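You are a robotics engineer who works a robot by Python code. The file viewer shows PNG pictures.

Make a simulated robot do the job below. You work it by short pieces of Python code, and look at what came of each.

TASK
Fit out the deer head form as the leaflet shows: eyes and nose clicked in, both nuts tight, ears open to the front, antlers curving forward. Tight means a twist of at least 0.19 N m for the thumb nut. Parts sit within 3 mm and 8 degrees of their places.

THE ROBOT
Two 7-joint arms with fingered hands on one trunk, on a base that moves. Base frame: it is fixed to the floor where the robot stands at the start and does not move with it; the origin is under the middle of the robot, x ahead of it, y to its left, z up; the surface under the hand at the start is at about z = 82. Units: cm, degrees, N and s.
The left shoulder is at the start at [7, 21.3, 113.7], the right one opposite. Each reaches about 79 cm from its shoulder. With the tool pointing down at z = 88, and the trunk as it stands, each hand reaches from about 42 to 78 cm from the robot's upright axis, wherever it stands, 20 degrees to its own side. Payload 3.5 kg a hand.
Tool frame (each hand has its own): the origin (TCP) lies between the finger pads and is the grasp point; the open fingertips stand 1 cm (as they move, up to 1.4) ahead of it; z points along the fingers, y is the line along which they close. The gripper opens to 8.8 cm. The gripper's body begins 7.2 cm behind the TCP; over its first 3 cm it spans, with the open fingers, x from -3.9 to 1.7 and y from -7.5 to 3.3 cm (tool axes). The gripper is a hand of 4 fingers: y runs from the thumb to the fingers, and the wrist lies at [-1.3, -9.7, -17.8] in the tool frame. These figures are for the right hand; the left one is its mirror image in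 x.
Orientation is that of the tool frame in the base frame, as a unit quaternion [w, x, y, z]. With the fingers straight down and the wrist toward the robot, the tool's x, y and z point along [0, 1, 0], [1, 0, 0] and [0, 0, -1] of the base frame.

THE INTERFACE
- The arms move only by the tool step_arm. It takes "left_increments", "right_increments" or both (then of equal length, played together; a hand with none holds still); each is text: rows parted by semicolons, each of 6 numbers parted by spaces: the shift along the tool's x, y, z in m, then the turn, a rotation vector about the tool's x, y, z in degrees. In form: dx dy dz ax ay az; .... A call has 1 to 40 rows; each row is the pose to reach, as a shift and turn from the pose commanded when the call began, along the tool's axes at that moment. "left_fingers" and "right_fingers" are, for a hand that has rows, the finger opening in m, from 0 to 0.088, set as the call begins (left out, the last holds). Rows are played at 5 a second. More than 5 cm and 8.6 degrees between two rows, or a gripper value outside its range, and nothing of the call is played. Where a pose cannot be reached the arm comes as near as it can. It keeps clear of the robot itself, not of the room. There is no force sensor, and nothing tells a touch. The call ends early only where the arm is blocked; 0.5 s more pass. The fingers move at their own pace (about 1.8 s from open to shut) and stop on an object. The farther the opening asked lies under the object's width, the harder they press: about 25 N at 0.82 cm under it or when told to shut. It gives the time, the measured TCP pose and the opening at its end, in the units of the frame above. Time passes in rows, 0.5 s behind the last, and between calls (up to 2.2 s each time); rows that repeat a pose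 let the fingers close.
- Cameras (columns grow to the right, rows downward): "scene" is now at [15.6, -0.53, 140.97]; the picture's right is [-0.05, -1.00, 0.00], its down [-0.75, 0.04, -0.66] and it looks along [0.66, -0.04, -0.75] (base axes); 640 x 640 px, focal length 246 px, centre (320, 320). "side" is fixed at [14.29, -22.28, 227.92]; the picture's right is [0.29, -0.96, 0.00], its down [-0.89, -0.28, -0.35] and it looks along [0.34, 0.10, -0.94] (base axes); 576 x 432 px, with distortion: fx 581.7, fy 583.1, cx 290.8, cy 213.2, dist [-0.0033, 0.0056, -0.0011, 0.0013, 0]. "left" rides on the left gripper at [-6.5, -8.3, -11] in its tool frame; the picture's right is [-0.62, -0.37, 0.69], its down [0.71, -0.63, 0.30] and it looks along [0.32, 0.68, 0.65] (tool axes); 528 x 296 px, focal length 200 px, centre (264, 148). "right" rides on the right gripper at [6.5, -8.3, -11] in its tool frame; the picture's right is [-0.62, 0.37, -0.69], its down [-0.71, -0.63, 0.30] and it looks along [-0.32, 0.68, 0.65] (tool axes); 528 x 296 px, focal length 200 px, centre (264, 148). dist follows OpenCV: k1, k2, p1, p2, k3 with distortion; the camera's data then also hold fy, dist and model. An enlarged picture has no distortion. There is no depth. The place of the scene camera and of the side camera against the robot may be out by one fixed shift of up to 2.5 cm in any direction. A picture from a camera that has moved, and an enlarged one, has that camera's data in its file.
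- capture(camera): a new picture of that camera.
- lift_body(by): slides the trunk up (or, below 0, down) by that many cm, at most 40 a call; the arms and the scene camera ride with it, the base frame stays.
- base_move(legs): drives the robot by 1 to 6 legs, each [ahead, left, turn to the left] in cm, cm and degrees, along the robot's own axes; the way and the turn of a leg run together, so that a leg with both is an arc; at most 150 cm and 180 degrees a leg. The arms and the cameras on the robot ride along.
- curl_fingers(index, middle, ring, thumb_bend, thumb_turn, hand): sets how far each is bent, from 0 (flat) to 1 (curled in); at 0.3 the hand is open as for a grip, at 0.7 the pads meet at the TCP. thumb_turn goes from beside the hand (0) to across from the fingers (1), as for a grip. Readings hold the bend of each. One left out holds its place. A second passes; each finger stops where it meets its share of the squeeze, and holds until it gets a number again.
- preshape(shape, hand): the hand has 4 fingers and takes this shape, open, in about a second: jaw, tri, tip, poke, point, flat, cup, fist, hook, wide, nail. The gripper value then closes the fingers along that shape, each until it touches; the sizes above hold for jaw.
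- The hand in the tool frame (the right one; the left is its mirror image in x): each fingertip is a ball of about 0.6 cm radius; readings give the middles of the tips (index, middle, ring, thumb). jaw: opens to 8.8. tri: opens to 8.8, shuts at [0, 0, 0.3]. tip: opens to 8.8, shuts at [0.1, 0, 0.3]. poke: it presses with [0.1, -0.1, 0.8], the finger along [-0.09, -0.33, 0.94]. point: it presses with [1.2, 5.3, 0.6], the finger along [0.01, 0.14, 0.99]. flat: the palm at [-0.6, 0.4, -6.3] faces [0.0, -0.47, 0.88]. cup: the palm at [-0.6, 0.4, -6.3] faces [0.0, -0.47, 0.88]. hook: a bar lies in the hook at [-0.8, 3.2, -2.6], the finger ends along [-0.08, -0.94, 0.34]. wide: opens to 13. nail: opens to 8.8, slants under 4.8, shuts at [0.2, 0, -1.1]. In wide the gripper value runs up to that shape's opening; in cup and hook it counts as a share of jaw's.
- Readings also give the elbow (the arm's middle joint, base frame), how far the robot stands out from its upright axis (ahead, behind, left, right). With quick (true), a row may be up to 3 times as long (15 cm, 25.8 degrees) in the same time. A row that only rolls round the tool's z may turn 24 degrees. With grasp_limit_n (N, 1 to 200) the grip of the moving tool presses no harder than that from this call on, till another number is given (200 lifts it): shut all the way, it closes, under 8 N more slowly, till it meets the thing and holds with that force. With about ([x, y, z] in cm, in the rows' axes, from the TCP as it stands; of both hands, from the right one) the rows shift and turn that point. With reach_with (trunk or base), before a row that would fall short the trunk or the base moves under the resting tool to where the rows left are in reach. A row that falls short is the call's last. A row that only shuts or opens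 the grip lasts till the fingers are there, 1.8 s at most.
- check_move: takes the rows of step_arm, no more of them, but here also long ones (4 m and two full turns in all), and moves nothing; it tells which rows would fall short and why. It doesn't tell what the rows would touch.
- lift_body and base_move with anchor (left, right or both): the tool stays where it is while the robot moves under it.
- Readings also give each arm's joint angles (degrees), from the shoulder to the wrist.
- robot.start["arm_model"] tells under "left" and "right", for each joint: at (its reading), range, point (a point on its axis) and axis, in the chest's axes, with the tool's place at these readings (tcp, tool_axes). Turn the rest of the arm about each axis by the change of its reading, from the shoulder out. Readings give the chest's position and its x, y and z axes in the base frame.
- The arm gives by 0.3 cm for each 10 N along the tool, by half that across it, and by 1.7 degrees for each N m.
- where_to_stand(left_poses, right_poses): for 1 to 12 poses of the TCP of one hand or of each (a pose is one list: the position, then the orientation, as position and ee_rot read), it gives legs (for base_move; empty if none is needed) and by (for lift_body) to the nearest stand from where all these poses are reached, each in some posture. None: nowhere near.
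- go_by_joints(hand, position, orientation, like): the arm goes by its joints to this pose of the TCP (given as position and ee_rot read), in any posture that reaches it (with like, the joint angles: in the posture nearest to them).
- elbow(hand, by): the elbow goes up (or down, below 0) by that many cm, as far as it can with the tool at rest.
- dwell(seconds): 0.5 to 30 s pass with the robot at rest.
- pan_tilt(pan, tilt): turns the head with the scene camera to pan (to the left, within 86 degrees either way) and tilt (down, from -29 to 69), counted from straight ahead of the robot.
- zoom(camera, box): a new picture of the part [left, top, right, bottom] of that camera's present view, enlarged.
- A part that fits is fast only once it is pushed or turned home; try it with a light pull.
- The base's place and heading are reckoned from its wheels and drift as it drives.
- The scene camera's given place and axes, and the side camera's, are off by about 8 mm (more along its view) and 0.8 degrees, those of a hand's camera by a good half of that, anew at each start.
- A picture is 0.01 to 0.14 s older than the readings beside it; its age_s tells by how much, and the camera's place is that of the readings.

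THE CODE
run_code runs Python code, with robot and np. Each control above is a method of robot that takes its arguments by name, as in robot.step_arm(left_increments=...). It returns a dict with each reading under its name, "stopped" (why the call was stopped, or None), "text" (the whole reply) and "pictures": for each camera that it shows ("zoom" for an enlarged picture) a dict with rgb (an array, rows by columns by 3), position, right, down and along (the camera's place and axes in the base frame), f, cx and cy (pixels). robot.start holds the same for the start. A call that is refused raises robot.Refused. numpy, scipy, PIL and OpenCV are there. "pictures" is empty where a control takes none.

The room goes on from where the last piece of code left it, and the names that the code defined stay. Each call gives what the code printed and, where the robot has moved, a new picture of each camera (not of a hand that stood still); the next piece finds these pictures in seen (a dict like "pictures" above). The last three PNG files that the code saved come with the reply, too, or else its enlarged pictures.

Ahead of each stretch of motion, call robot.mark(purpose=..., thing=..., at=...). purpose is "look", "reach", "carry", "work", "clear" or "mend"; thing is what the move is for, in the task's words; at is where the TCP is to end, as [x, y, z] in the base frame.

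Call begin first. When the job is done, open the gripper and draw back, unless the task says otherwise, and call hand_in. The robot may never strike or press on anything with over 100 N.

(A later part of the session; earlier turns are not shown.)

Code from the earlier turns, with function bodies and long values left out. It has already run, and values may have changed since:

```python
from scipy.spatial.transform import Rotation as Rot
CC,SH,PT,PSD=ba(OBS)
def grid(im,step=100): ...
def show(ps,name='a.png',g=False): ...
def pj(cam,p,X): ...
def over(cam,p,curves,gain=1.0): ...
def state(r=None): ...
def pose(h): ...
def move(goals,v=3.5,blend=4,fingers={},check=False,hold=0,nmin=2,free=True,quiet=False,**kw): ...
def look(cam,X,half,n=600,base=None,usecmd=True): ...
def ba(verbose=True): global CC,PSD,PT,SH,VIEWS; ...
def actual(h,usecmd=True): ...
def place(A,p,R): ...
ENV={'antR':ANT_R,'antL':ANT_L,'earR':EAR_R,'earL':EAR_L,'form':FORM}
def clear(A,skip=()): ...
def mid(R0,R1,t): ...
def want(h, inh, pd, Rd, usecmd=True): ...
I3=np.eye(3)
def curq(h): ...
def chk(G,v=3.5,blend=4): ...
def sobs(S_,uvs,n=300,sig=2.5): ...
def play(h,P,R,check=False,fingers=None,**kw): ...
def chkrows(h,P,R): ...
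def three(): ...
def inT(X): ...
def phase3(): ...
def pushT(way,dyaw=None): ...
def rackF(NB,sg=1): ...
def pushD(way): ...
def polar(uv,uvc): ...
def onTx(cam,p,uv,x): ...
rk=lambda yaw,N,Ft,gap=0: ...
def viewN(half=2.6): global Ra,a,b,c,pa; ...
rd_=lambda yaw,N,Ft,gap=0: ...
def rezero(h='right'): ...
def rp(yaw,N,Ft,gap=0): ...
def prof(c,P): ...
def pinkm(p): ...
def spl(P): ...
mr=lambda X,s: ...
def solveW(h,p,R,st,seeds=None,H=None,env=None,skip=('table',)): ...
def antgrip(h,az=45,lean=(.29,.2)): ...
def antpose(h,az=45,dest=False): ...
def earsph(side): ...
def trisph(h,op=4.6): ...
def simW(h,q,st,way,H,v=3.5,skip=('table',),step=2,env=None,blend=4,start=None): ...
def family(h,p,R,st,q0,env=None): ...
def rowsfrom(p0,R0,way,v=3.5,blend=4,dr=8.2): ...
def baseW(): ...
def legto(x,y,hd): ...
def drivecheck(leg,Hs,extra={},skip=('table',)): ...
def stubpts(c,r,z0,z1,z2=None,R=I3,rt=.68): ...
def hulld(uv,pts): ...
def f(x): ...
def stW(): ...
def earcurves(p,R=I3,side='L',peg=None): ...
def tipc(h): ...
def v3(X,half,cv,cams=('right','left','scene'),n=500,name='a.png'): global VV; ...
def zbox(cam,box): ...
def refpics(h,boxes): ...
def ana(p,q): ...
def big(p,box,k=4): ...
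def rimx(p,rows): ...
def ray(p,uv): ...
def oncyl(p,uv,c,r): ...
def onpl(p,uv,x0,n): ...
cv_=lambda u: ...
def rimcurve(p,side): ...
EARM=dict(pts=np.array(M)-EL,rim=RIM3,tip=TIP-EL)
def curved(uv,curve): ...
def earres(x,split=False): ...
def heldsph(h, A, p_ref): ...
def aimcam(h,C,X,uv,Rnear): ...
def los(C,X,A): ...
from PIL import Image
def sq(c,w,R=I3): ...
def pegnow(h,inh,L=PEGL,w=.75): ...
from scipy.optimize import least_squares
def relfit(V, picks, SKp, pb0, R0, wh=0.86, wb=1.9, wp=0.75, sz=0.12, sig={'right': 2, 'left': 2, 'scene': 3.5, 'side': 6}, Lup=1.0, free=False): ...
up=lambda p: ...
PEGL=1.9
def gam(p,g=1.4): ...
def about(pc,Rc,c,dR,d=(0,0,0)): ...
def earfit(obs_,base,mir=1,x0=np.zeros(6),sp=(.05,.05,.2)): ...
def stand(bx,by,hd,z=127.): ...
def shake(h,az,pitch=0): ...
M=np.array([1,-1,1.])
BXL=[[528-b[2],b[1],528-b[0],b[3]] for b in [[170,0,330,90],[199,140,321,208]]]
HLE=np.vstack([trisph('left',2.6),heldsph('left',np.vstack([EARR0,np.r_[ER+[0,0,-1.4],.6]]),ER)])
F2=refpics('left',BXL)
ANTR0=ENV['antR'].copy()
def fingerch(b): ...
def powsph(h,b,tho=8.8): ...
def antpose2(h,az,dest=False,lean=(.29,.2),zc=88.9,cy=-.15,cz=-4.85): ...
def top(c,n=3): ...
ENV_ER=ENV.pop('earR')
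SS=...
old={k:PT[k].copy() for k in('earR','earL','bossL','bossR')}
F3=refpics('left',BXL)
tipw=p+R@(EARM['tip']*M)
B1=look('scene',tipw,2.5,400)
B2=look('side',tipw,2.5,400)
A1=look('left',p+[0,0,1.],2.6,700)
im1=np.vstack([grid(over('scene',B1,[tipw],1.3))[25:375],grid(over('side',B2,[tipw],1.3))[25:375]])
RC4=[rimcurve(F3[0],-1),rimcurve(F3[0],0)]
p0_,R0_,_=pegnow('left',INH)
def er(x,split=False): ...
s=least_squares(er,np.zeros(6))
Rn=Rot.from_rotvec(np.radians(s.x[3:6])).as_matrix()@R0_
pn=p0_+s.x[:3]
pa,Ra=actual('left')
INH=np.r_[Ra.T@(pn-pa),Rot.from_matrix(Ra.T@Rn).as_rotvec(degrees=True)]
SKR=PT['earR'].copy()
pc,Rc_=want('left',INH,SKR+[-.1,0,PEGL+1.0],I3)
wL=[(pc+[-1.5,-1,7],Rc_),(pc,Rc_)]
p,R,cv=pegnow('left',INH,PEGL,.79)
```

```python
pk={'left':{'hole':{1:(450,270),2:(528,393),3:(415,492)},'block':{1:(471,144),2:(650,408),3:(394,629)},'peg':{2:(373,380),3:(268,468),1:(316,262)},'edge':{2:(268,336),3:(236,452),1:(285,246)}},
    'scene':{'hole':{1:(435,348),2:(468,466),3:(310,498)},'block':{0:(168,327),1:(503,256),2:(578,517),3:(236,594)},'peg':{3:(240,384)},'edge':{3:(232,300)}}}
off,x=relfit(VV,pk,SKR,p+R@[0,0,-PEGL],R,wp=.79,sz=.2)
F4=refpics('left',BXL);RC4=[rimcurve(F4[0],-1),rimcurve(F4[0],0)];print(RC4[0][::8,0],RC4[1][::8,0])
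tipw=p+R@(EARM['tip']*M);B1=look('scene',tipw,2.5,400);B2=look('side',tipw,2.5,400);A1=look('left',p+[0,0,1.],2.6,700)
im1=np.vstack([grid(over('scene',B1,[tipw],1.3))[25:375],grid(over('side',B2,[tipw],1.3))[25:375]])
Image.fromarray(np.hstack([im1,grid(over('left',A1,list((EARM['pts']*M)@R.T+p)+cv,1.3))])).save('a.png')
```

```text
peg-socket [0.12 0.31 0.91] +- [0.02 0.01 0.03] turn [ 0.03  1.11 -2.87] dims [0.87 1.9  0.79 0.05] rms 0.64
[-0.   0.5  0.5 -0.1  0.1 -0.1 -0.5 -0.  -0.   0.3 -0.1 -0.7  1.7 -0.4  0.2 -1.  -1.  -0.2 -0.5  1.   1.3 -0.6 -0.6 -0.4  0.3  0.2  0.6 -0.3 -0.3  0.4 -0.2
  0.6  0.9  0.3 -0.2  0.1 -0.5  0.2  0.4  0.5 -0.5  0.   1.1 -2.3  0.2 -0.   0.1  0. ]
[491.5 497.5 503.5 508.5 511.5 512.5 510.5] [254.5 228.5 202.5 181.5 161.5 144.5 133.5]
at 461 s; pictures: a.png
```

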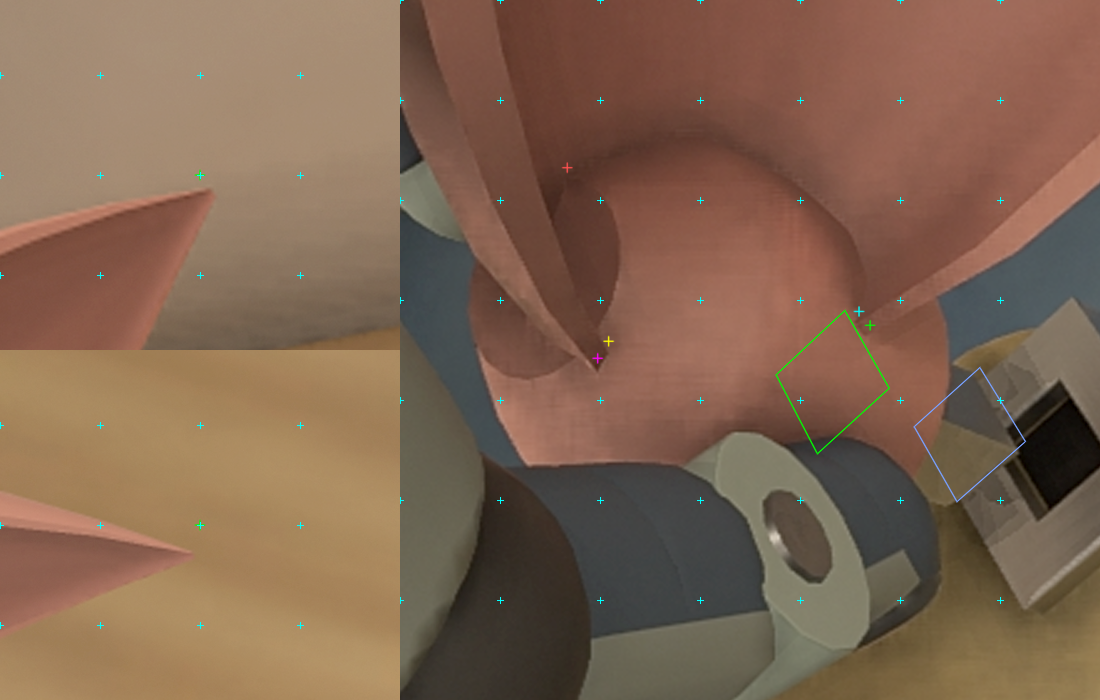

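```python
pc,Rc_=pose('left');pt_=p+R@[0,0,-PEGL]
dR=Rot.from_rotvec(np.radians([-.5,-.5,2.0])).as_matrix()
A=[about(pc,Rc_,pt_,dR,(-.12,-.31,-d)) for d in(.2,.45,.75,1.1,1.55)]
r=play('left',np.array([a[0] for a in A]),np.array([a[1] for a in A]))
p,R,cv=pegnow('left',INH,PEGL,.79);print(p+R@[0,0,-PEGL]-SKR)
v3(SKR+[0,0,.7],1.9,[sq(SKR,.86),sq(SKR,1.9)],cams=('left','scene'),n=700,name='a.png')
```

```text
left 5 rows 1.5 s; at [ 64.56 -44.05 102.36] yaw 2 dev [-0.03  0.05  0.09] [-0.01  0.14  0.  ] open 1.77 q [108.   3.  61.  87.  65.  20.   8.]
[-0.15 -0.26 -0.52]
at 462 s; pictures: scene, left, side, a.png
```

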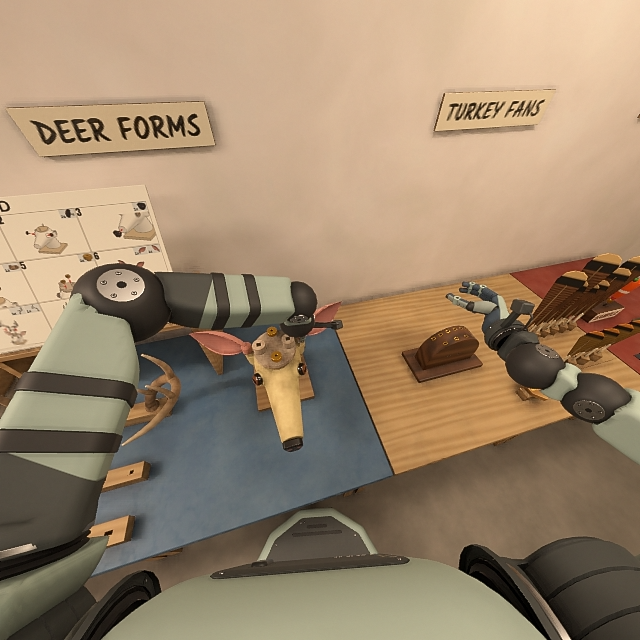

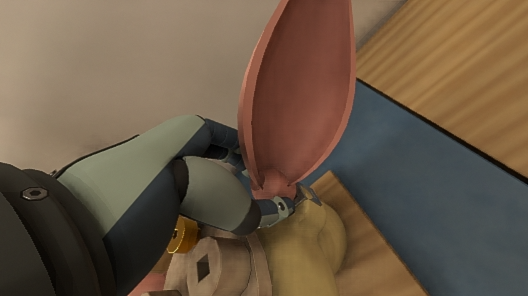

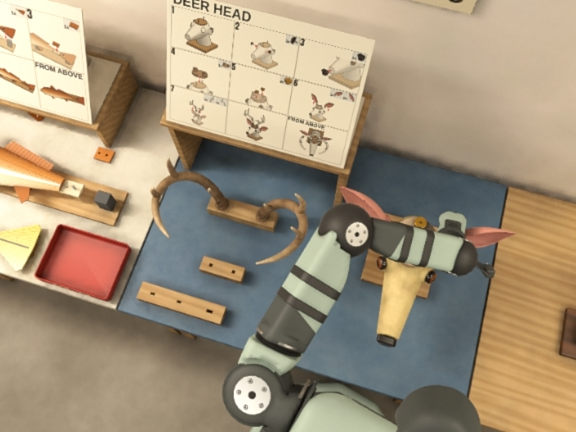

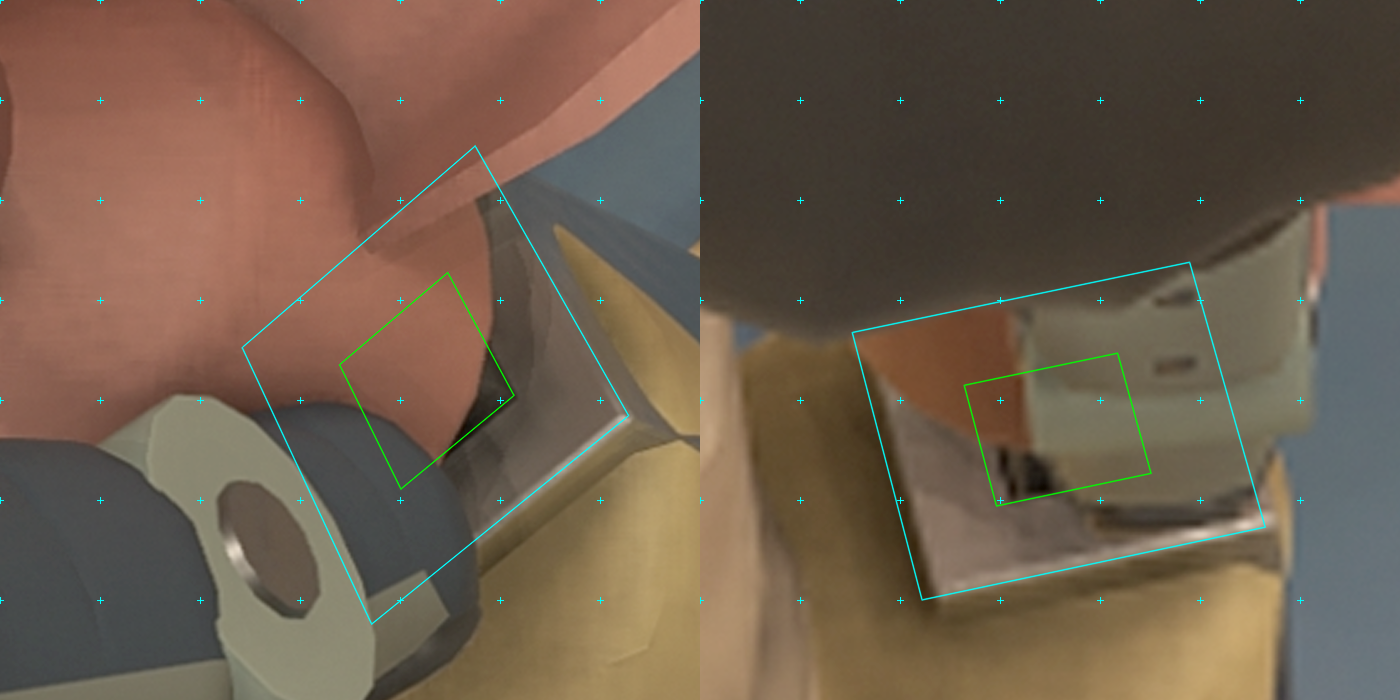

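```python
pc,Rc_=pose('left')
robot.mark(purpose='work',thing='right ear',at=[64.6,-44.0,100.7])
P=np.array([pc+[0,0,-d] for d in(.4,.8,1.15,1.45,1.7)])
r=play('left',P,np.array([Rc_]*5))
v3(SKR+[0,0,1],2.8,[sq(SKR,1.9)]+earcurves(SKR+[0,0,-.14])+list(SKR+[0,0,-.14]+EARM['pts'][:4]*M),cams=('left',),n=700,name='b.png');V2=dict(VV)
tipw=SKR+EARM['tip']*M;B1=look('scene',tipw,2.5,400);B2=look('side',tipw,2.5,400)
im1=np.vstack([grid(over('scene',B1,[tipw],1.3))[25:375],grid(over('side',B2,[tipw],1.3))[25:375]])
Image.fromarray(np.hstack([np.array(Image.open('b.png')),im1])).save('a.png')
```

```text
left 5 rows 1.4 s; at [ 64.56 -44.05 100.66] yaw 2 dev [ 0.03  0.1  -0.15] [-0.17 -0.03  0.08] open 1.77 q [106.   3.  60.  86.  63.  21.   8.]
at 464 s; pictures: scene, left, side, b.png, a.png
```

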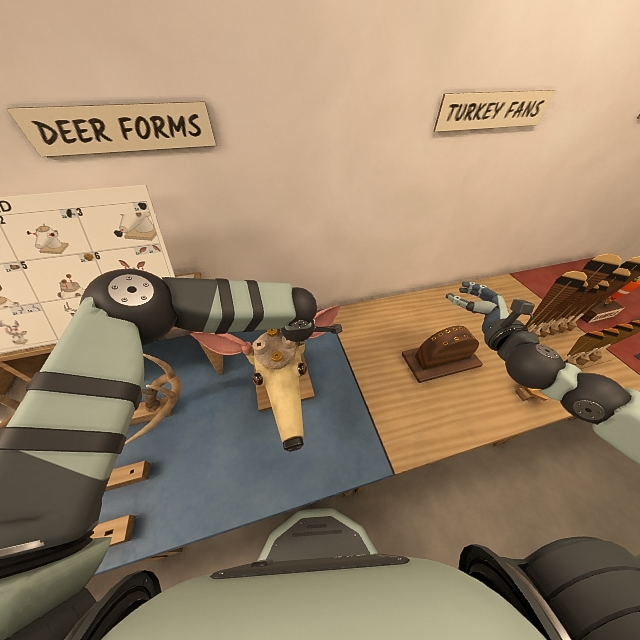

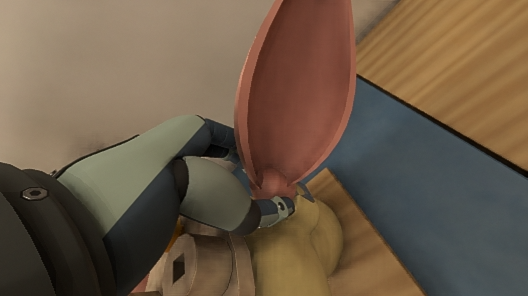

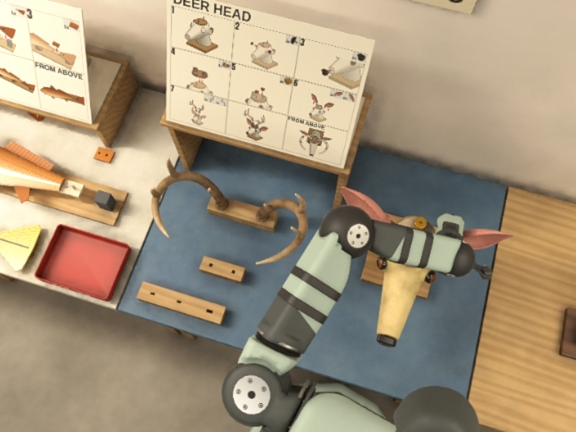

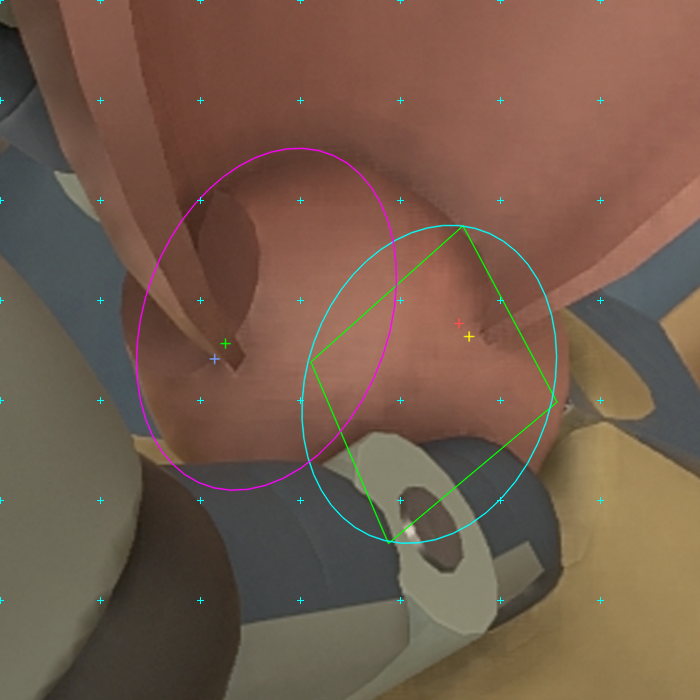

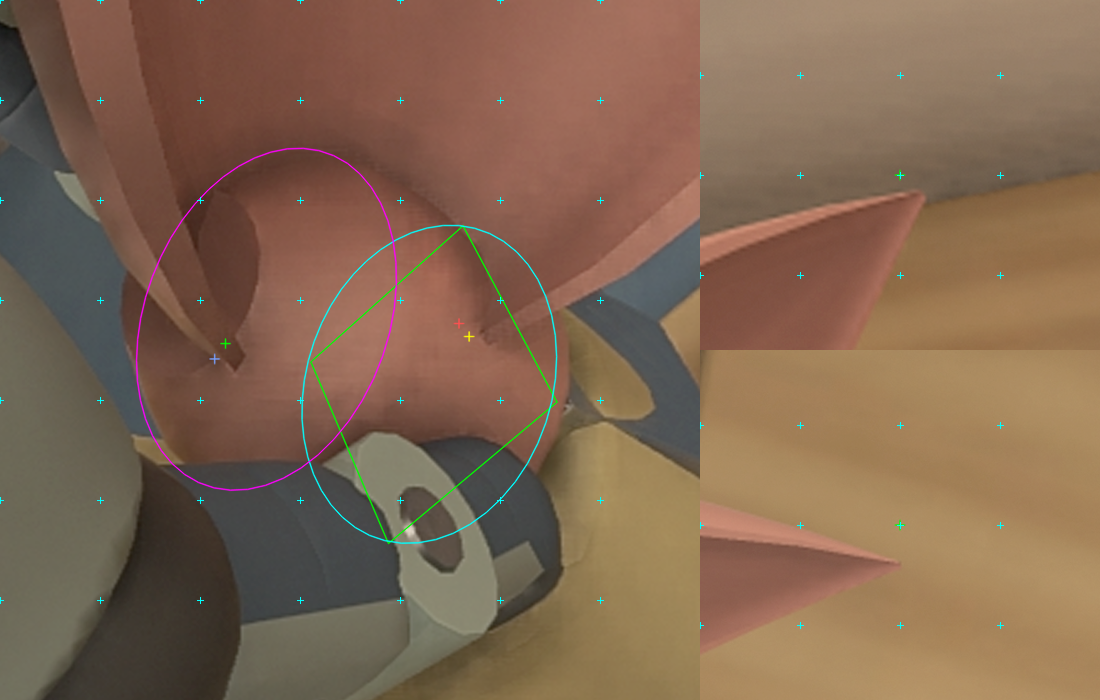

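```python
ENV['earR']=ENV_ER
pl_,Rl_=pose('left')
AZ=56
pp,Rp=antpose2('left',AZ);ppre=pp-Rp@np.array([0,2.0,8.0]);print(pp,ppre,Rp,ppre+Rp@[1.3,-9.7,-17.8])
wL=[(pl_+[0,0,5],Rl_),(pl_+[-1,.5,11],Rl_),(np.array([56,-22,117.]),mid(Rl_,Rp,.35)),(np.array([52,-2,114.]),mid(Rl_,Rp,.8)),(np.array([54,3.2,102.]),Rp),(ppre,Rp)]
ql=simW('left',curq('left'),stW(),wL,trisph('left',4.6),start=pose('left'),step=1,blend=5,v=3.8)
ql2=simW('left',ql,stW(),[(pp,Rp)],powsph('left',.3),step=1,v=2)
out=chk({'left':wL},v=3.8,blend=5)
```

```text
[65.97 -4.15 88.24] [60.33  1.23 90.95] [[-0.27  0.82  0.5 ]
 [ 0.19  0.55 -0.81]
 [-0.94 -0.13 -0.31]] [43.12 10.52 96.42]
  1 [ 65. -44. 102.] [108.   3.  60.  86.  63.  20.   8.] err 0.0 mg 21 elb [ 47. -22. 135.] hand earR 0.9 arm plate 10.7
  2 [ 65. -44. 105.] [111.   3.  61.  87.  65.  16.   9.] err 0.0 mg 19 elb [ 47. -22. 137.] hand plate 1.4 arm plate 13.3
  3 [ 64. -44. 108.] [117.   4.  62.  89.  67.  12.   9.] err 0.0 mg 17 elb [ 46. -21. 139.] hand plate 2.4 arm plate 16.7
  4 [ 63. -43. 111.] [121.   6.  63.  94.  68.  10.  11.] err 0.0 mg 16 elb [ 45. -20. 141.] hand plate 4.1 arm plate 19.4
  5 [ 62. -40. 113.] [125.  13.  62. 103.  67.  11.  16.] err 0.0 mg 17 elb [ 45. -16. 143.] hand plate 4.9 arm plate 20.4
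  6 [ 61. -37. 113.] [128.  21.  61. 113.  66.  14.  21.] err 0.0 mg 18 elb [ 44. -12. 144.] hand plate 6.1 arm plate 21.5
  7 [ 60. -33. 114.] [132.  29.  60. 122.  65.  16.  23.] err 0.0 mg 19 elb [ 43.  -7. 144.] hand plate 6.9 arm leaflet 22.3
  8 [ 59. -30. 115.] [135.  38.  59. 130.  65.  18.  25.] err 0.0 mg 14 elb [ 41.  -3. 144.] hand plate 8.3 arm leaflet 22.2
  9 [ 58. -27. 116.] [139.  48.  57. 136.  65.  19.  24.] err 0.0 mg 8 elb [ 39.   2. 142.] hand earL 8.6 arm leaflet 22.9
  10 [ 56. -23. 117.] [143.  60.  56. 141.  66.  19.  21.] err 0.0 mg 3 elb [ 36.   7. 140.] hand earL 9.5 arm antR 22.3
  11 [ 56. -20. 117.] [146.  75.  56. 144.  68.  19.  15.] err 0.5 mg 0 elb [ 32.  11. 135.] hand antR 10.1 arm antR 21.4
  12 [ 55. -16. 116.] [147.  92.  59. 144.  70.  19.   5.] err 1.9 mg 0 elb [ 28.  14. 128.] hand antR 7.8 arm antR 20.7
  13 [ 54. -13. 116.] [144. 107.  65. 144.  70.  15.  -5.] err 1.2 mg 0 elb [ 23.  14. 121.] hand antR 6.0 arm antR 20.8
  14 [ 53.  -9. 115.] [139. 120.  72. 143.  68.  11. -15.] err 0.0 mg 1 elb [ 18.  13. 117.] hand antR 5.5 arm antR 21.2
  15 [ 53.  -5. 115.] [135. 129.  75. 138.  63.   5. -22.] err 0.0 mg 6 elb [ 14.  12. 115.] hand antR 6.9 arm antR 21.1
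  16 [ 52.  -2. 113.] [132. 135.  75. 133.  58.   0. -28.] err 0.0 mg 11 elb [ 11.  10. 114.] hand antR 8.0 arm antL 19.9
  17 [ 53.  -1. 111.] [130. 139.  69. 128.  51.  -2. -34.] err 0.0 mg 8 elb [  9.   9. 113.] hand antR 8.1 arm antL 16.3
  18 [ 53.   1. 107.] [130. 141.  62. 122.  43.  -4. -40.] err 0.0 mg 6 elb [  9.   9. 113.] hand antR 6.7 arm antL 12.5
  19 [ 54.   2. 104.] [130. 141.  55. 115.  36.  -8. -43.] err 0.0 mg 6 elb [  9.   8. 112.] hand antL 5.2 arm antL 9.1
  20 [ 55.   3. 101.] [131. 140.  47. 109.  29. -11. -46.] err 0.0 mg 7 elb [ 10.   8. 112.] hand antL 3.0 arm antL 6.4
  21 [57.  2. 98.] [135. 137.  37. 103.  23. -12. -48.] err 0.0 mg 10 elb [ 12.   9. 111.] hand antL 2.2 arm antL 4.5
  22 [58.  2. 94.] [141. 134.  27.  96.  17. -13. -49.] err 0.0 mg 13 elb [ 14.   9. 110.] hand antL 3.3 arm antL 3.9
  23 [60.  1. 92.] [146. 133.  20.  91.  13. -15. -50.] err 0.0 mg 14 elb [ 16.   9. 110.] hand antR 1.7 arm antL 4.6
  24 [60.  1. 91.] [148. 132.  15.  88.  10. -15. -49.] err 0.0 mg 15 elb [ 17.   9. 109.] hand antR 0.8 arm antL 5.0
  1 [61.  1. 91.] [150. 130.  12.  88.   8. -15. -48.] err 0.0 mg 17 elb [ 17.   9. 110.] hand arack 1.5 arm antL 5.2
  2 [62. -0. 90.] [153. 130.   8.  86.   6. -14. -48.] err 0.0 mg 17 elb [ 19.   9. 109.] hand arack 1.1 arm antL 5.7
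  3 [63. -1. 90.] [157. 130.   3.  85.   5. -13. -48.] err 0.0 mg 13 elb [ 20.   8. 109.] hand arack 1.1 arm antL 6.3
  4 [64. -3. 89.] [162. 130.  -1.  83.   4. -12. -48.] err 0.0 mg 8 elb [ 21.   8. 108.] hand arack 1.0 arm erack 6.0
  5 [65. -4. 88.] [166. 131.  -4.  81.   4. -11. -49.] err 0.0 mg 4 elb [ 22.   7. 108.] hand antR 0.3 arm erack 5.5
  6 [66. -4. 88.] [167. 131.  -6.  80.   3. -11. -49.] err 0.0 mg 3 elb [ 23.   7. 107.] hand antR -0.3 arm erack 5.3
24 rows: left hand would fall short: row 11.. (row 11: joint 4 at its end (1 is at the shoulder); short by 0.9 cm and 1.0 degrees; another posture of the arm reaches the last pose; with reach_with the robot looks for a place from which the
at 464 s; pictures: scene, side
```

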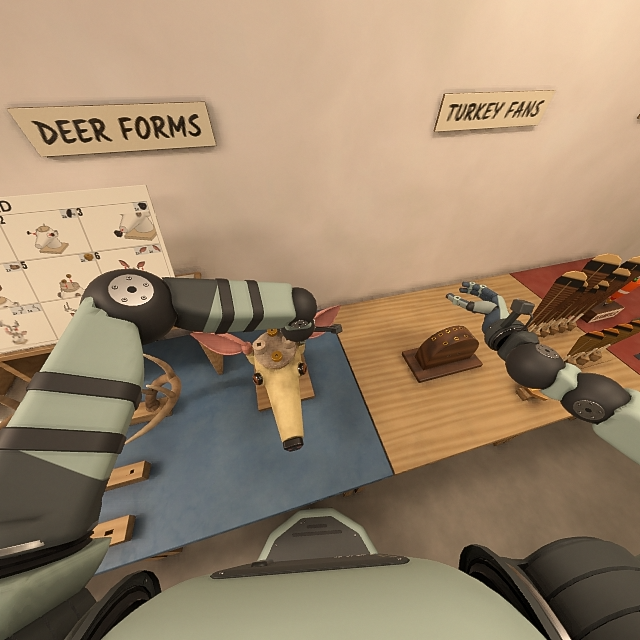

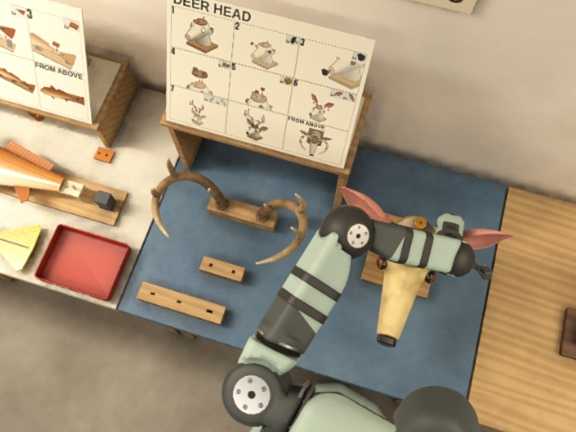

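```python
wL=[(pl_+[0,0,5],Rl_),(pl_+[0,.5,10.5],mid(Rl_,Rp,.05)),(np.array([65,-36,114.]),mid(Rl_,Rp,.55)),(np.array([64,-20,115.]),Rp),(np.array([61,-7,115.5]),Rp),(np.array([56,1.5,110.]),Rp),(np.array([56,2.5,99.]),Rp),(ppre,Rp)]
ql=simW('left',curq('left'),stW(),wL,trisph('left',4.6),start=pose('left'),step=1,blend=4,v=3.8)
ql2=simW('left',ql,stW(),[(pp,Rp)],powsph('left',.3),step=3,v=2)
out=chk({'left':wL},v=3.8,blend=4)
family('left',pp,Rp,stW(),ql2)
print();family('left',pp,Rp,stW(),np.array([47,69,59,74,-54,7,-2.]))
```

```text
1 [ 65. -44. 102.] [108.   3.  60.  86.  64.  19.   8.] err 0.0 mg 20 elb [ 47. -22. 135.] hand earR 0.9 arm plate 10.8
  2 [ 65. -44. 105.] [112.   3.  61.  87.  65.  16.   9.] err 0.0 mg 19 elb [ 47. -22. 137.] hand plate 1.5 arm plate 13.4
  3 [ 65. -44. 109.] [116.   5.  62.  89.  66.  13.  10.] err 0.0 mg 18 elb [ 46. -20. 139.] hand plate 2.7 arm plate 16.8
  4 [ 65. -43. 111.] [120.   9.  63.  94.  65.  13.  13.] err 0.0 mg 19 elb [ 46. -18. 141.] hand plate 4.3 arm plate 18.7
  5 [ 65. -42. 112.] [121.  15.  63. 100.  63.  17.  19.] err 0.0 mg 21 elb [ 46. -15. 141.] hand plate 4.5 arm plate 18.6
  6 [ 65. -40. 112.] [121.  21.  62. 106.  60.  22.  24.] err 0.0 mg 24 elb [ 46. -12. 141.] hand plate 4.8 arm plate 18.5
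  7 [ 65. -39. 113.] [122.  26.  62. 112.  57.  26.  28.] err 0.0 mg 27 elb [ 45.  -9. 141.] hand plate 5.4 arm plate 18.5
  8 [ 65. -37. 114.] [122.  32.  61. 116.  54.  31.  32.] err 0.0 mg 28 elb [ 45.  -6. 140.] hand plate 6.3 arm plate 18.7
  9 [ 65. -35. 114.] [121.  39.  61. 121.  50.  37.  33.] err 0.0 mg 23 elb [ 44.  -3. 139.] hand plate 7.1 arm plate 19.0
  10 [ 65. -31. 114.] [120.  50.  59. 126.  43.  41.  29.] err 0.0 mg 18 elb [ 42.   2. 136.] hand earL 6.7 arm antR 17.3
  11 [ 64. -28. 115.] [118.  62.  58. 130.  33.  44.  21.] err 0.0 mg 14 elb [ 39.   6. 133.] hand earL 5.3 arm antR 14.5
  12 [ 64. -24. 115.] [116.  74.  56. 133.  21.  44.  10.] err 0.0 mg 11 elb [ 35.  10. 130.] hand earL 4.7 arm antR 12.2
  13 [ 64. -21. 115.] [113.  84.  55. 134.  10.  41.   2.] err 0.0 mg 10 elb [ 31.  12. 128.] hand leaflet 4.0 arm antR 10.9
  14 [ 63. -17. 115.] [113.  93.  55. 134.   9.  34.  -3.] err 0.0 mg 10 elb [ 27.  14. 126.] hand antR 2.9 arm antR 11.1
  15 [ 63. -14. 115.] [114. 102.  58. 133.  14.  27.  -6.] err 0.0 mg 11 elb [ 23.  14. 124.] hand antR 2.6 arm antR 12.6
  16 [ 62. -10. 115.] [114. 109.  62. 131.  18.  19.  -9.] err 0.0 mg 13 elb [ 19.  14. 123.] hand antR 3.5 arm antR 14.8
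  17 [ 61.  -6. 115.] [113. 115.  64. 129.  20.  11. -12.] err 0.0 mg 15 elb [ 17.  14. 122.] hand antR 4.6 arm antR 15.9
  18 [ 59.  -4. 113.] [111. 121.  64. 127.  19.   5. -17.] err 0.0 mg 17 elb [ 14.  14. 121.] hand antR 5.8 arm antR 16.0
  19 [ 57.  -1. 111.] [109. 125.  63. 123.  17.  -2. -21.] err 0.0 mg 21 elb [ 11.  13. 121.] hand antR 7.1 arm antL 13.8
  20 [ 56.   1. 109.] [108. 127.  60. 120.  14.  -7. -26.] err 0.0 mg 20 elb [ 10.  13. 121.] hand antL 8.6 arm antL 11.4
  21 [ 56.   2. 105.] [109. 126.  51. 115.   8.  -9. -30.] err 0.0 mg 21 elb [ 11.  13. 120.] hand antL 5.5 arm antL 8.5
  22 [ 56.   2. 102.] [113. 124.  41. 110.   2. -11. -33.] err 0.0 mg 23 elb [ 12.  13. 119.] hand antL 3.2 arm antL 6.1
  23 [57.  2. 98.] [119. 121.  30. 104.  -4. -13. -34.] err 0.0 mg 26 elb [ 14.  13. 118.] hand antL 2.2 arm antL 4.5
  24 [58.  2. 95.] [130. 119.  15.  97.  -9. -14. -35.] err 0.0 mg 28 elb [ 17.  13. 116.] hand antL 3.3 arm antL 3.8
  25 [60.  1. 92.] [141. 119.   5.  91. -10. -15. -36.] err 0.0 mg 28 elb [ 18.  12. 114.] hand antR 1.7 arm antL 4.5
  26 [60.  1. 91.] [146. 120.   1.  88.  -9. -16. -37.] err 0.0 mg 24 elb [ 19.  11. 113.] hand antR 0.8 arm antL 5.2
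  1 [61.  1. 91.] [148. 120.  -1.  88.  -9. -15. -37.] err 0.0 mg 22 elb [ 20.  11. 113.] hand arack 1.5 arm antL 5.3
  4 [64. -3. 89.] [163. 124. -10.  83.  -5. -12. -41.] err 0.0 mg 7 elb [ 22.   9. 110.] hand arack 1.0 arm erack 6.0
  6 [66. -4. 88.] [168. 127. -13.  80.  -3. -11. -44.] err 0.0 mg 2 elb [ 23.   8. 109.] hand antR -0.3 arm erack 5.3
26 rows: every row is in reach
   [168. 130.  -8.  80.   2. -11. -47.] 2 [ 23.   7. 108.] 5.3
   [167. 139.   6.  80.  15. -10. -58.] 3 [ 22.   5. 105.] 5.3

   [ 63.   2. -46.  78.  29.  91. 157.] 15 [ 45. -17. 112.] -3.0
   [ 64.   2. -49.  80.  11.  91. 142.] 24 [ 45. -17. 113.] -4.0
   [ 64.   2. -53.  80.  -8.  91. 128.] 24 [ 45. -17. 113.] -3.2
   [ 64.   3. -57.  79. -26.  91. 113.] 24 [ 45. -16. 113.] -1.8
   [ 63.   5. -59.  76. -44.  90.  98.] 25 [ 45. -15. 113.] -0.7
   [ 63.   9. -59.  71. -61.  88.  82.] 23 [ 45. -13. 113.] 0.2
   [ 64.  15. -54.  66. -74.  83.  65.] 10 [ 45. -10. 114.] 1.2
   [ 67.  22. -44.  63. -80.  72.  50.] 4 [ 45.  -7. 115.] 2.8
   [ 70.  30. -30.  63. -81.  59.  39.] 3 [ 45.  -4. 116.] 3.3
   [ 72.  38. -15.  64. -78.  45.  30.] 6 [ 44.  -1. 117.] 3.1
   [ 71.  47.   0.  67. -73.  32.  21.] 11 [ 42.   2. 118.] 3.4
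   [ 69.  55.  17.  69. -66.  21.  13.] 18 [ 40.   5. 118.] 4.1
   [ 62.  61.  34.  71. -60.  13.   5.] 24 [ 37.   7. 118.] 4.7
   [ 53.  65.  53.  73. -53.   7.  -1.] 31 [ 35.   8. 117.] 5.3
   [ 46.  67.  65.  75. -49.   4.  -5.] 35 [ 34.   9. 117.] 5.3
   [ 34.  69.  84.  76. -43.  -0. -11.] 41 [ 32.   9. 116.] 5.3
   [ 21.  68. 103.  77. -37.  -3. -16.] 44 [ 30.  10. 115.] 5.3
   [  9.  67. 121.  78. -30.  -6. -22.] 26 [ 29.  10. 114.] 5.3
   [ -1.  63. 139.  79. -22.  -8. -29.] 8 [ 27.  10. 112.] 5.3
at 464 s; pictures: scene, side
```

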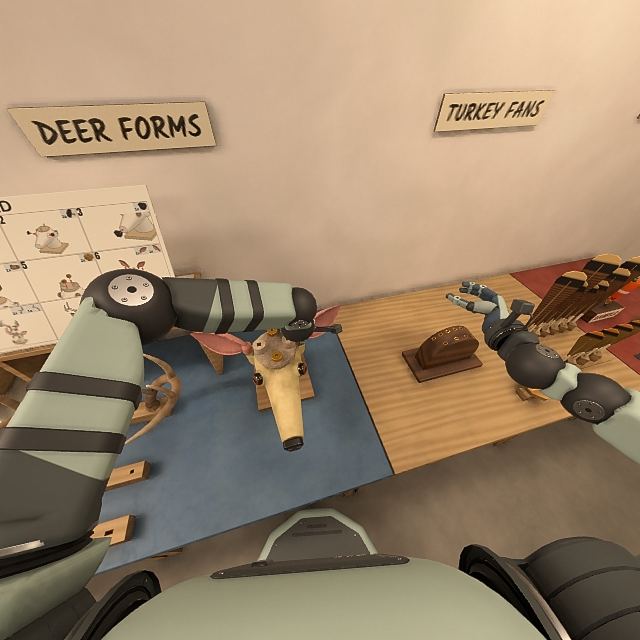

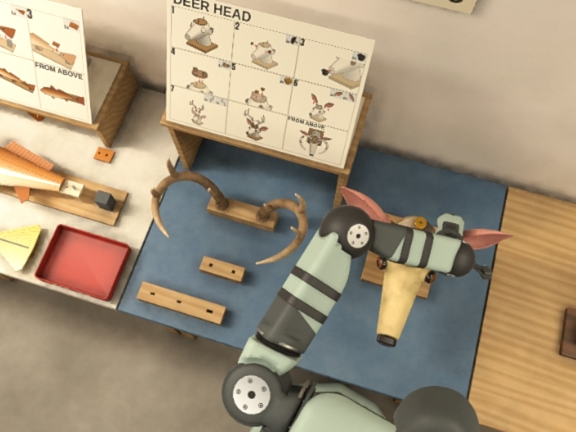

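```python
st0=stW()
def stz(z): return (st0[0],st0[1],z,st0[3])
w1=[(pl_+[0,0,5],Rl_),(pl_+[0,.5,10.5],mid(Rl_,Rp,.05)),(np.array([64,-36,114.5]),mid(Rl_,Rp,.5)),(np.array([63,-20,116.5]),mid(Rl_,Rp,.95)),(np.array([60.5,-7,116.5]),Rp),(np.array([56.5,.5,111.]),Rp)]
q1=simW('left',curq('left'),st0,w1,trisph('left',4.6),start=pose('left'),step=3,blend=4,v=3.8)
for dz in(8,12):
    print(dz);st1=stz(st0[2]-dz)
    q2=simW('left',q1,st1,[(np.array([57,1.2,97.]),Rp),(ppre,Rp)],trisph('left',4.6),step=2,v=3)
    q3=simW('left',q2,st1,[(pp,Rp)],powsph('left',.3),step=3,v=2)
    pq,Rq=antpose2('left',AZ,True)
    HA=np.vstack([powsph('left',.93,4),np.c_[(ANTR0[:,:3]-pp)@Rp,ANTR0[:,3]]])
    w2=[(pp+[0,0,4.5],Rp),(pp+[-2,-3,12],Rp),(pp+[-4,-12,26],Rp),(pq+[-2,8,7],Rp),(pq+[0,0,4.5],Rp)]
    q4=simW('left',q3,st1,w2,HA,step=2,skip=('table','antR'))
```

```text
1 [ 65. -44. 102.] [108.   3.  60.  86.  64.  19.   8.] err 0.0 mg 20 elb [ 47. -22. 135.] hand earR 0.9 arm plate 10.8
  4 [ 65. -43. 111.] [120.   9.  63.  94.  66.  13.  13.] err 0.0 mg 18 elb [ 46. -18. 141.] hand plate 4.3 arm plate 18.8
  7 [ 64. -38. 114.] [123.  27.  62. 113.  58.  26.  29.] err 0.0 mg 26 elb [ 45.  -9. 141.] hand plate 5.9 arm plate 19.3
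  10 [ 64. -30. 115.] [123.  54.  59. 129.  46.  40.  29.] err 0.0 mg 15 elb [ 41.   3. 137.] hand earL 7.2 arm antR 17.6
  13 [ 63. -20. 116.] [118.  89.  57. 136.  21.  38.   5.] err 0.0 mg 8 elb [ 29.  13. 127.] hand leaflet 5.1 arm antR 12.9
  16 [ 61.  -9. 116.] [118. 113.  64. 132.  25.  16.  -8.] err 0.0 mg 12 elb [ 18.  14. 122.] hand antR 4.7 arm antR 16.7
  19 [ 57.  -0. 112.] [112. 127.  64. 124.  21.  -2. -22.] err 0.0 mg 20 elb [ 11.  13. 120.] hand antR 7.4 arm antL 14.0
  20 [ 56.   0. 111.] [111. 128.  64. 122.  20.  -4. -23.] err 0.0 mg 19 elb [ 10.  12. 120.] hand antR 8.1 arm antL 13.2
8
  1 [ 57.   1. 102.] [111. 127.  61. 121.  17.  -4. -25.] err 0.0 mg 20 elb [ 11.  13. 112.] hand antR 4.1 arm antL 6.8
  3 [57.  1. 97.] [113. 124.  47. 114.   7.  -7. -30.] err 0.0 mg 23 elb [ 12.  13. 111.] hand antR 2.8 arm antL 4.6
  5 [60.  1. 92.] [122. 117.  30. 105.  -3.  -9. -31.] err 0.0 mg 30 elb [ 16.  13. 111.] hand antR 1.4 arm antL 4.7
  6 [60.  1. 91.] [125. 115.  25. 102.  -5.  -9. -30.] err 0.0 mg 32 elb [ 17.  13. 110.] hand antR 0.8 arm antL 5.1
  1 [61.  1. 91.] [126. 114.  23. 102.  -7.  -8. -30.] err 0.0 mg 33 elb [ 18.  13. 110.] hand arack 1.5 arm antL 5.3
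  4 [64. -3. 89.] [148. 111.  -0.  98. -10.  -3. -29.] err 0.0 mg 22 elb [ 22.  13. 109.] hand arack 1.0 arm erack 6.0
  6 [66. -4. 88.] [158. 114.  -6.  96.  -6.  -2. -32.] err 0.0 mg 12 elb [ 23.  12. 107.] hand antR -0.3 arm erack 5.3
  1 [66. -4. 89.] [155. 112.  -4.  98.  -6.  -0. -30.] err 0.0 mg 15 elb [ 23.  12. 108.] hand arack 0.0 arm erack 6.5
  3 [65. -5. 95.] [134. 103.  16. 109.  -9.   6. -22.] err 0.0 mg 35 elb [ 23.  14. 113.] hand arack 5.7 arm antL 5.9
  5 [ 64.  -8. 101.] [123. 107.  40. 121.   5.  14. -19.] err 0.0 mg 23 elb [ 21.  14. 113.] hand earL 6.4 arm antL 9.4
  7 [ 63. -11. 107.] [123. 106.  52. 130.  17.  22.  -9.] err 0.0 mg 14 elb [ 22.  14. 115.] hand shelf 5.9 arm antL 14.6
  9 [ 62. -15. 113.] [126.  99.  64. 136.  33.  28.   9.] err 0.0 mg 8 elb [ 25.  14. 117.] hand earL 7.1 arm antL 18.8
  11 [ 62. -21. 115.] [126.  84.  67. 140.  41.  38.  27.] err 0.0 mg 4 elb [ 31.  13. 121.] hand earL 5.8 arm antL 19.5
  13 [ 62. -28. 115.] [125.  64.  68. 139.  51.  47.  51.] err 0.0 mg 5 elb [ 38.   7. 127.] hand earL 5.8 arm earL 20.8
  15 [ 62. -35. 116.] [127.  41.  67. 134.  63.  49.  75.] err 0.0 mg 10 elb [ 42.  -2. 133.] hand plate 5.8 arm plate 18.1
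  17 [ 63. -41. 114.] [125.  25.  66. 124.  65.  50.  85.] err 0.0 mg 19 elb [ 45. -10. 134.] hand plate 4.7 arm plate 14.1
  19 [ 64. -45. 113.] [123.  17.  65. 117.  64.  50.  86.] err 0.0 mg 20 elb [ 45. -14. 134.] hand plate 2.8 arm plate 12.1
12
  1 [57.  1. 98.] [111. 127.  61. 121.  18.  -5. -24.] err 0.0 mg 20 elb [ 11.  13. 108.] hand antR 2.7 arm antL 5.4
  3 [59.  1. 94.] [114. 122.  49. 113.   9.  -6. -28.] err 0.0 mg 25 elb [ 13.  13. 108.] hand antR 2.8 arm antL 4.3
  5 [60.  1. 91.] [117. 117.  39. 108.   1.  -7. -28.] err 0.0 mg 30 elb [ 16.  14. 108.] hand antR 0.8 arm antL 5.1
  1 [61.  1. 91.] [118. 115.  37. 107.  -1.  -6. -27.] err 0.0 mg 32 elb [ 17.  14. 108.] hand arack 1.5 arm antL 5.2
  4 [64. -3. 89.] [131. 103.  15. 104. -13.   0. -22.] err 0.0 mg 39 elb [ 23.  14. 109.] hand arack 1.0 arm erack 6.1
  6 [66. -4. 88.] [148. 102.  -4. 102. -14.   2. -22.] err 0.0 mg 22 elb [ 25.  14. 108.] hand antR -0.3 arm erack 5.3
  1 [66. -4. 89.] [141.  98.   2. 104. -17.   3. -19.] err 0.0 mg 29 elb [ 25.  14. 110.] hand arack 0.0 arm antL 6.0
  3 [65. -5. 95.] [121. 104.  36. 113.  -1.   7. -19.] err 0.0 mg 31 elb [ 22.  14. 110.] hand arack 5.7 arm antL 5.7
  5 [ 64.  -8. 101.] [120. 108.  52. 124.  14.  14. -13.] err 0.0 mg 20 elb [ 20.  14. 110.] hand earL 6.4 arm antL 9.4
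  7 [ 63. -11. 107.] [122. 104.  64. 131.  28.  21.  -0.] err 0.0 mg 13 elb [ 22.  14. 111.] hand shelf 5.9 arm antL 14.4
  9 [ 62. -15. 113.] [126.  96.  75. 136.  44.  24.  18.] err 0.0 mg 8 elb [ 26.  14. 114.] hand earL 7.1 arm antL 17.4
  11 [ 62. -21. 115.] [126.  81.  78. 139.  53.  32.  36.] err 0.0 mg 5 elb [ 31.  12. 119.] hand earL 5.8 arm antL 17.2
  13 [ 62. -28. 115.] [127.  62.  77. 138.  61.  39.  57.] err 0.0 mg 6 elb [ 38.   7. 124.] hand earL 5.8 arm antL 20.2
  15 [ 62. -35. 116.] [129.  43.  74. 133.  68.  42.  75.] err 0.0 mg 11 elb [ 41.  -1. 130.] hand plate 5.8 arm plate 18.1
  17 [ 63. -41. 114.] [128.  27.  71. 123.  68.  43.  82.] err 0.0 mg 16 elb [ 44.  -9. 131.] hand plate 4.7 arm plate 14.1
  19 [ 64. -45. 113.] [127.  19.  69. 117.  65.  44.  84.] err 0.0 mg 19 elb [ 44. -13. 132.] hand plate 2.8 arm plate 12.1
at 464 s; pictures: none, as the robot has not moved
```

```python
P,R=rowsfrom(pl_+[0,0,.5],Rl_,w1,v=3.8,blend=4)
P=np.vstack([[pl_+[0,0,d] for d in(.1,.25,.5)],P]);R=np.concatenate([[Rl_]*3,R]);print(chkrows('left',P,R))
robot.mark(purpose='clear',thing='right ear',at=[64.6,-43.5,111])
r=play('left',P[:6],R[:6],fingers=4.6) if False else None
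r=play('left',P[:3],R[:3],fingers=4.6)
v3(SKR+[0,0,1],3.4,[sq(SKR,1.9)]+earcurves(SKR+[0,0,-.14])+list(SKR+[0,0,-.14]+EARM['pts'][:4]*M),cams=('left',),n=700,name='b.png');V2=dict(VV)
tipw=SKR+EARM['tip']*M;B1=look('scene',tipw,2.5,400);B2=look('side',tipw,2.5,400)
im1=np.vstack([grid(over('scene',B1,[tipw],1.3))[25:375],grid(over('side',B2,[tipw],1.3))[25:375]])
Image.fromarray(np.hstack([np.array(Image.open('b.png')),im1])).save('a.png');PW,RW=P[3:],R[3:]
```

```text
every row is in reach
left 3 rows 1.1 s; at [ 64.56 -44.05 101.16] yaw 2 dev [-0.21 -0.03  0.24] [-0.09  0.05  0.16] open 3.11 q [107.   3.  60.  86.  64.  21.   8.]
at 465 s; pictures: scene, left, side, b.png, a.png
```

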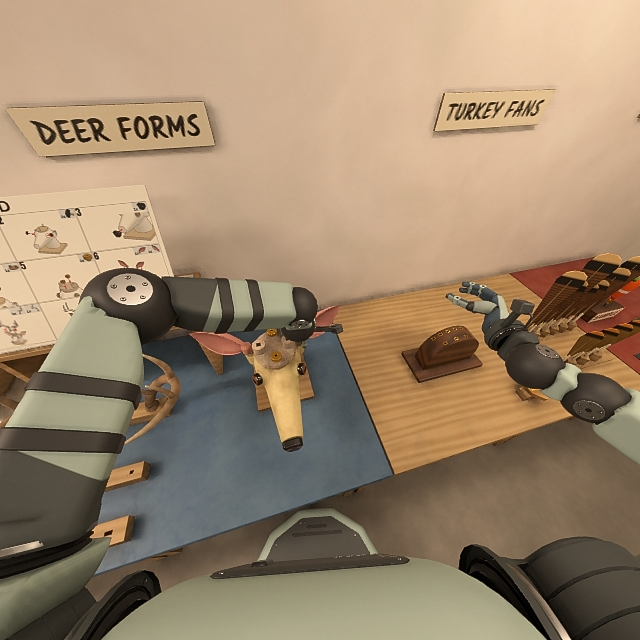

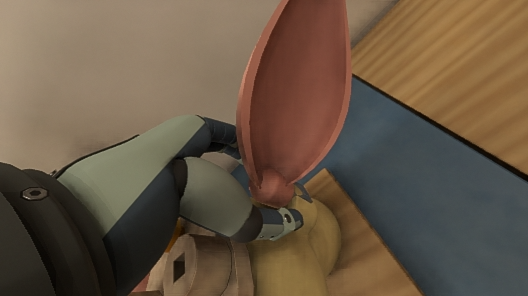

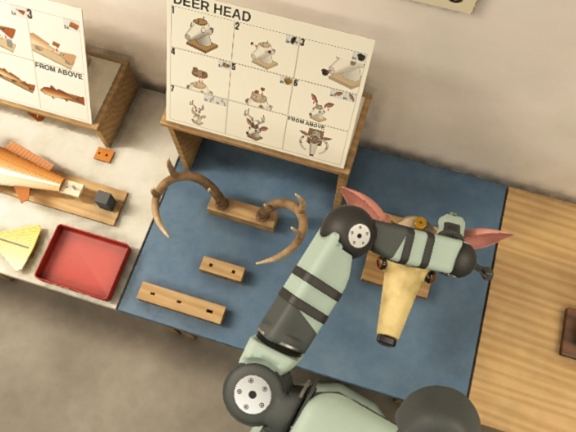

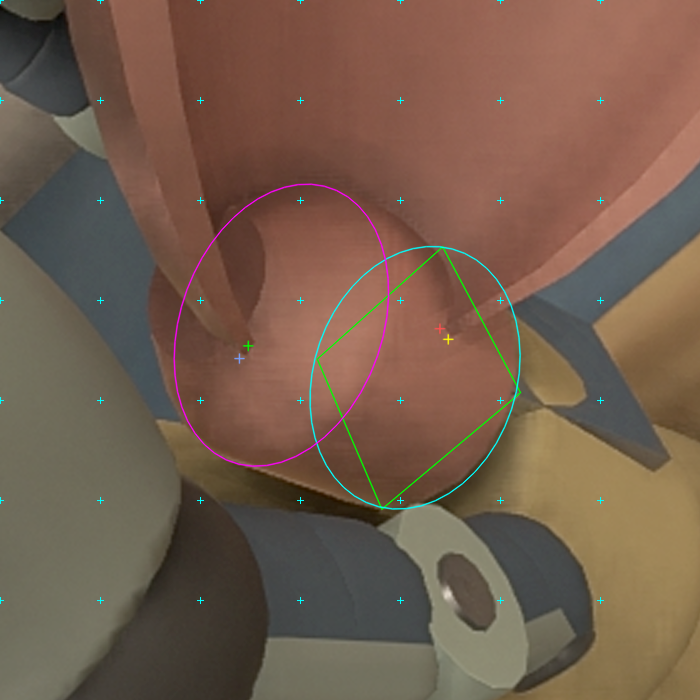

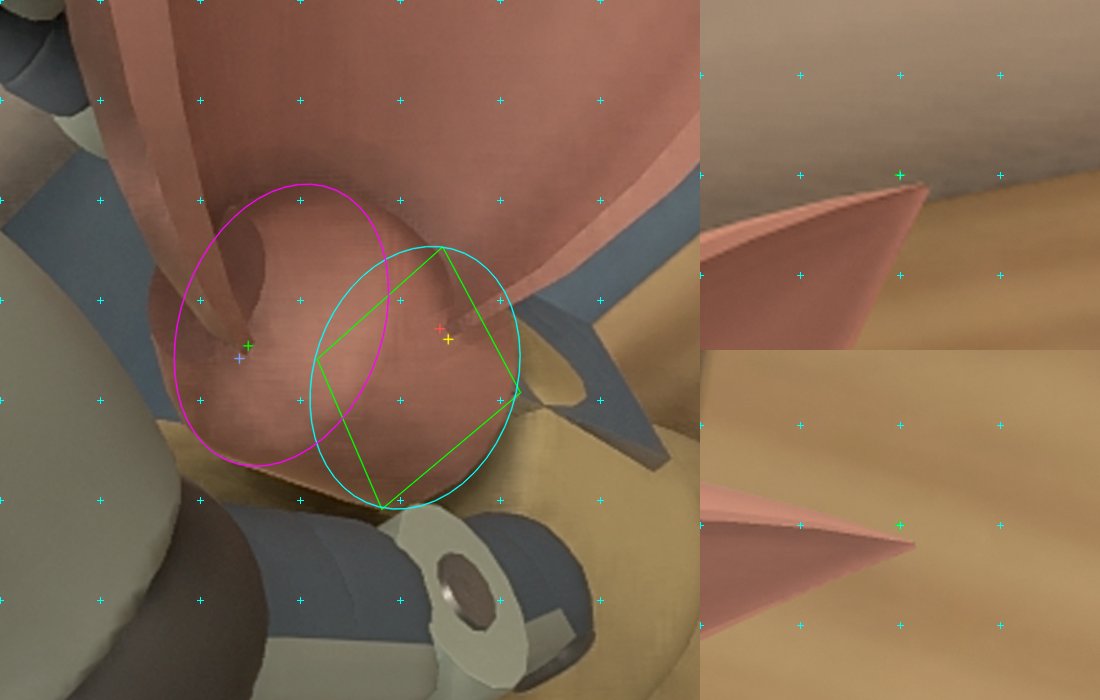

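```python
robot.mark(purpose='reach',thing='right antler',at=[66,-4.2,88.2])
r=play('left',PW,RW);state()
```

```text
left 20 rows 5.2 s; at [ 56.5   0.5 111. ] yaw 34 dev [ 0.22 -0.16  0.13] [-0.17  0.02  0.08] open 4.62 q [106. 127.  64. 123.  15.  -4. -23.]
left [ 56.5   0.5 111. ] z [0.499, -0.81, -0.307] y [0.822, 0.555, -0.128] open 4.62 q [106.4, 126.9, 63.7, 123.2, 14.9, -3.7, -22.7] elb [9.32, 12.98, 121.55]
right [ 53.43 -77.58 119.  ] z [0.91, 0.391, -0.138] y [0.379, -0.919, -0.105] open 4.59 q [146.5, 97.6, 24.3, 130.3, 0.7, 39.4, -6.0] elb [5.33, -85.21, 123.5]
t 469.9 stopped None base [7.65, -34.02, -11.4] chest [7.92, -33.92, 127.26]
at 470 s; pictures: scene, left, side
```

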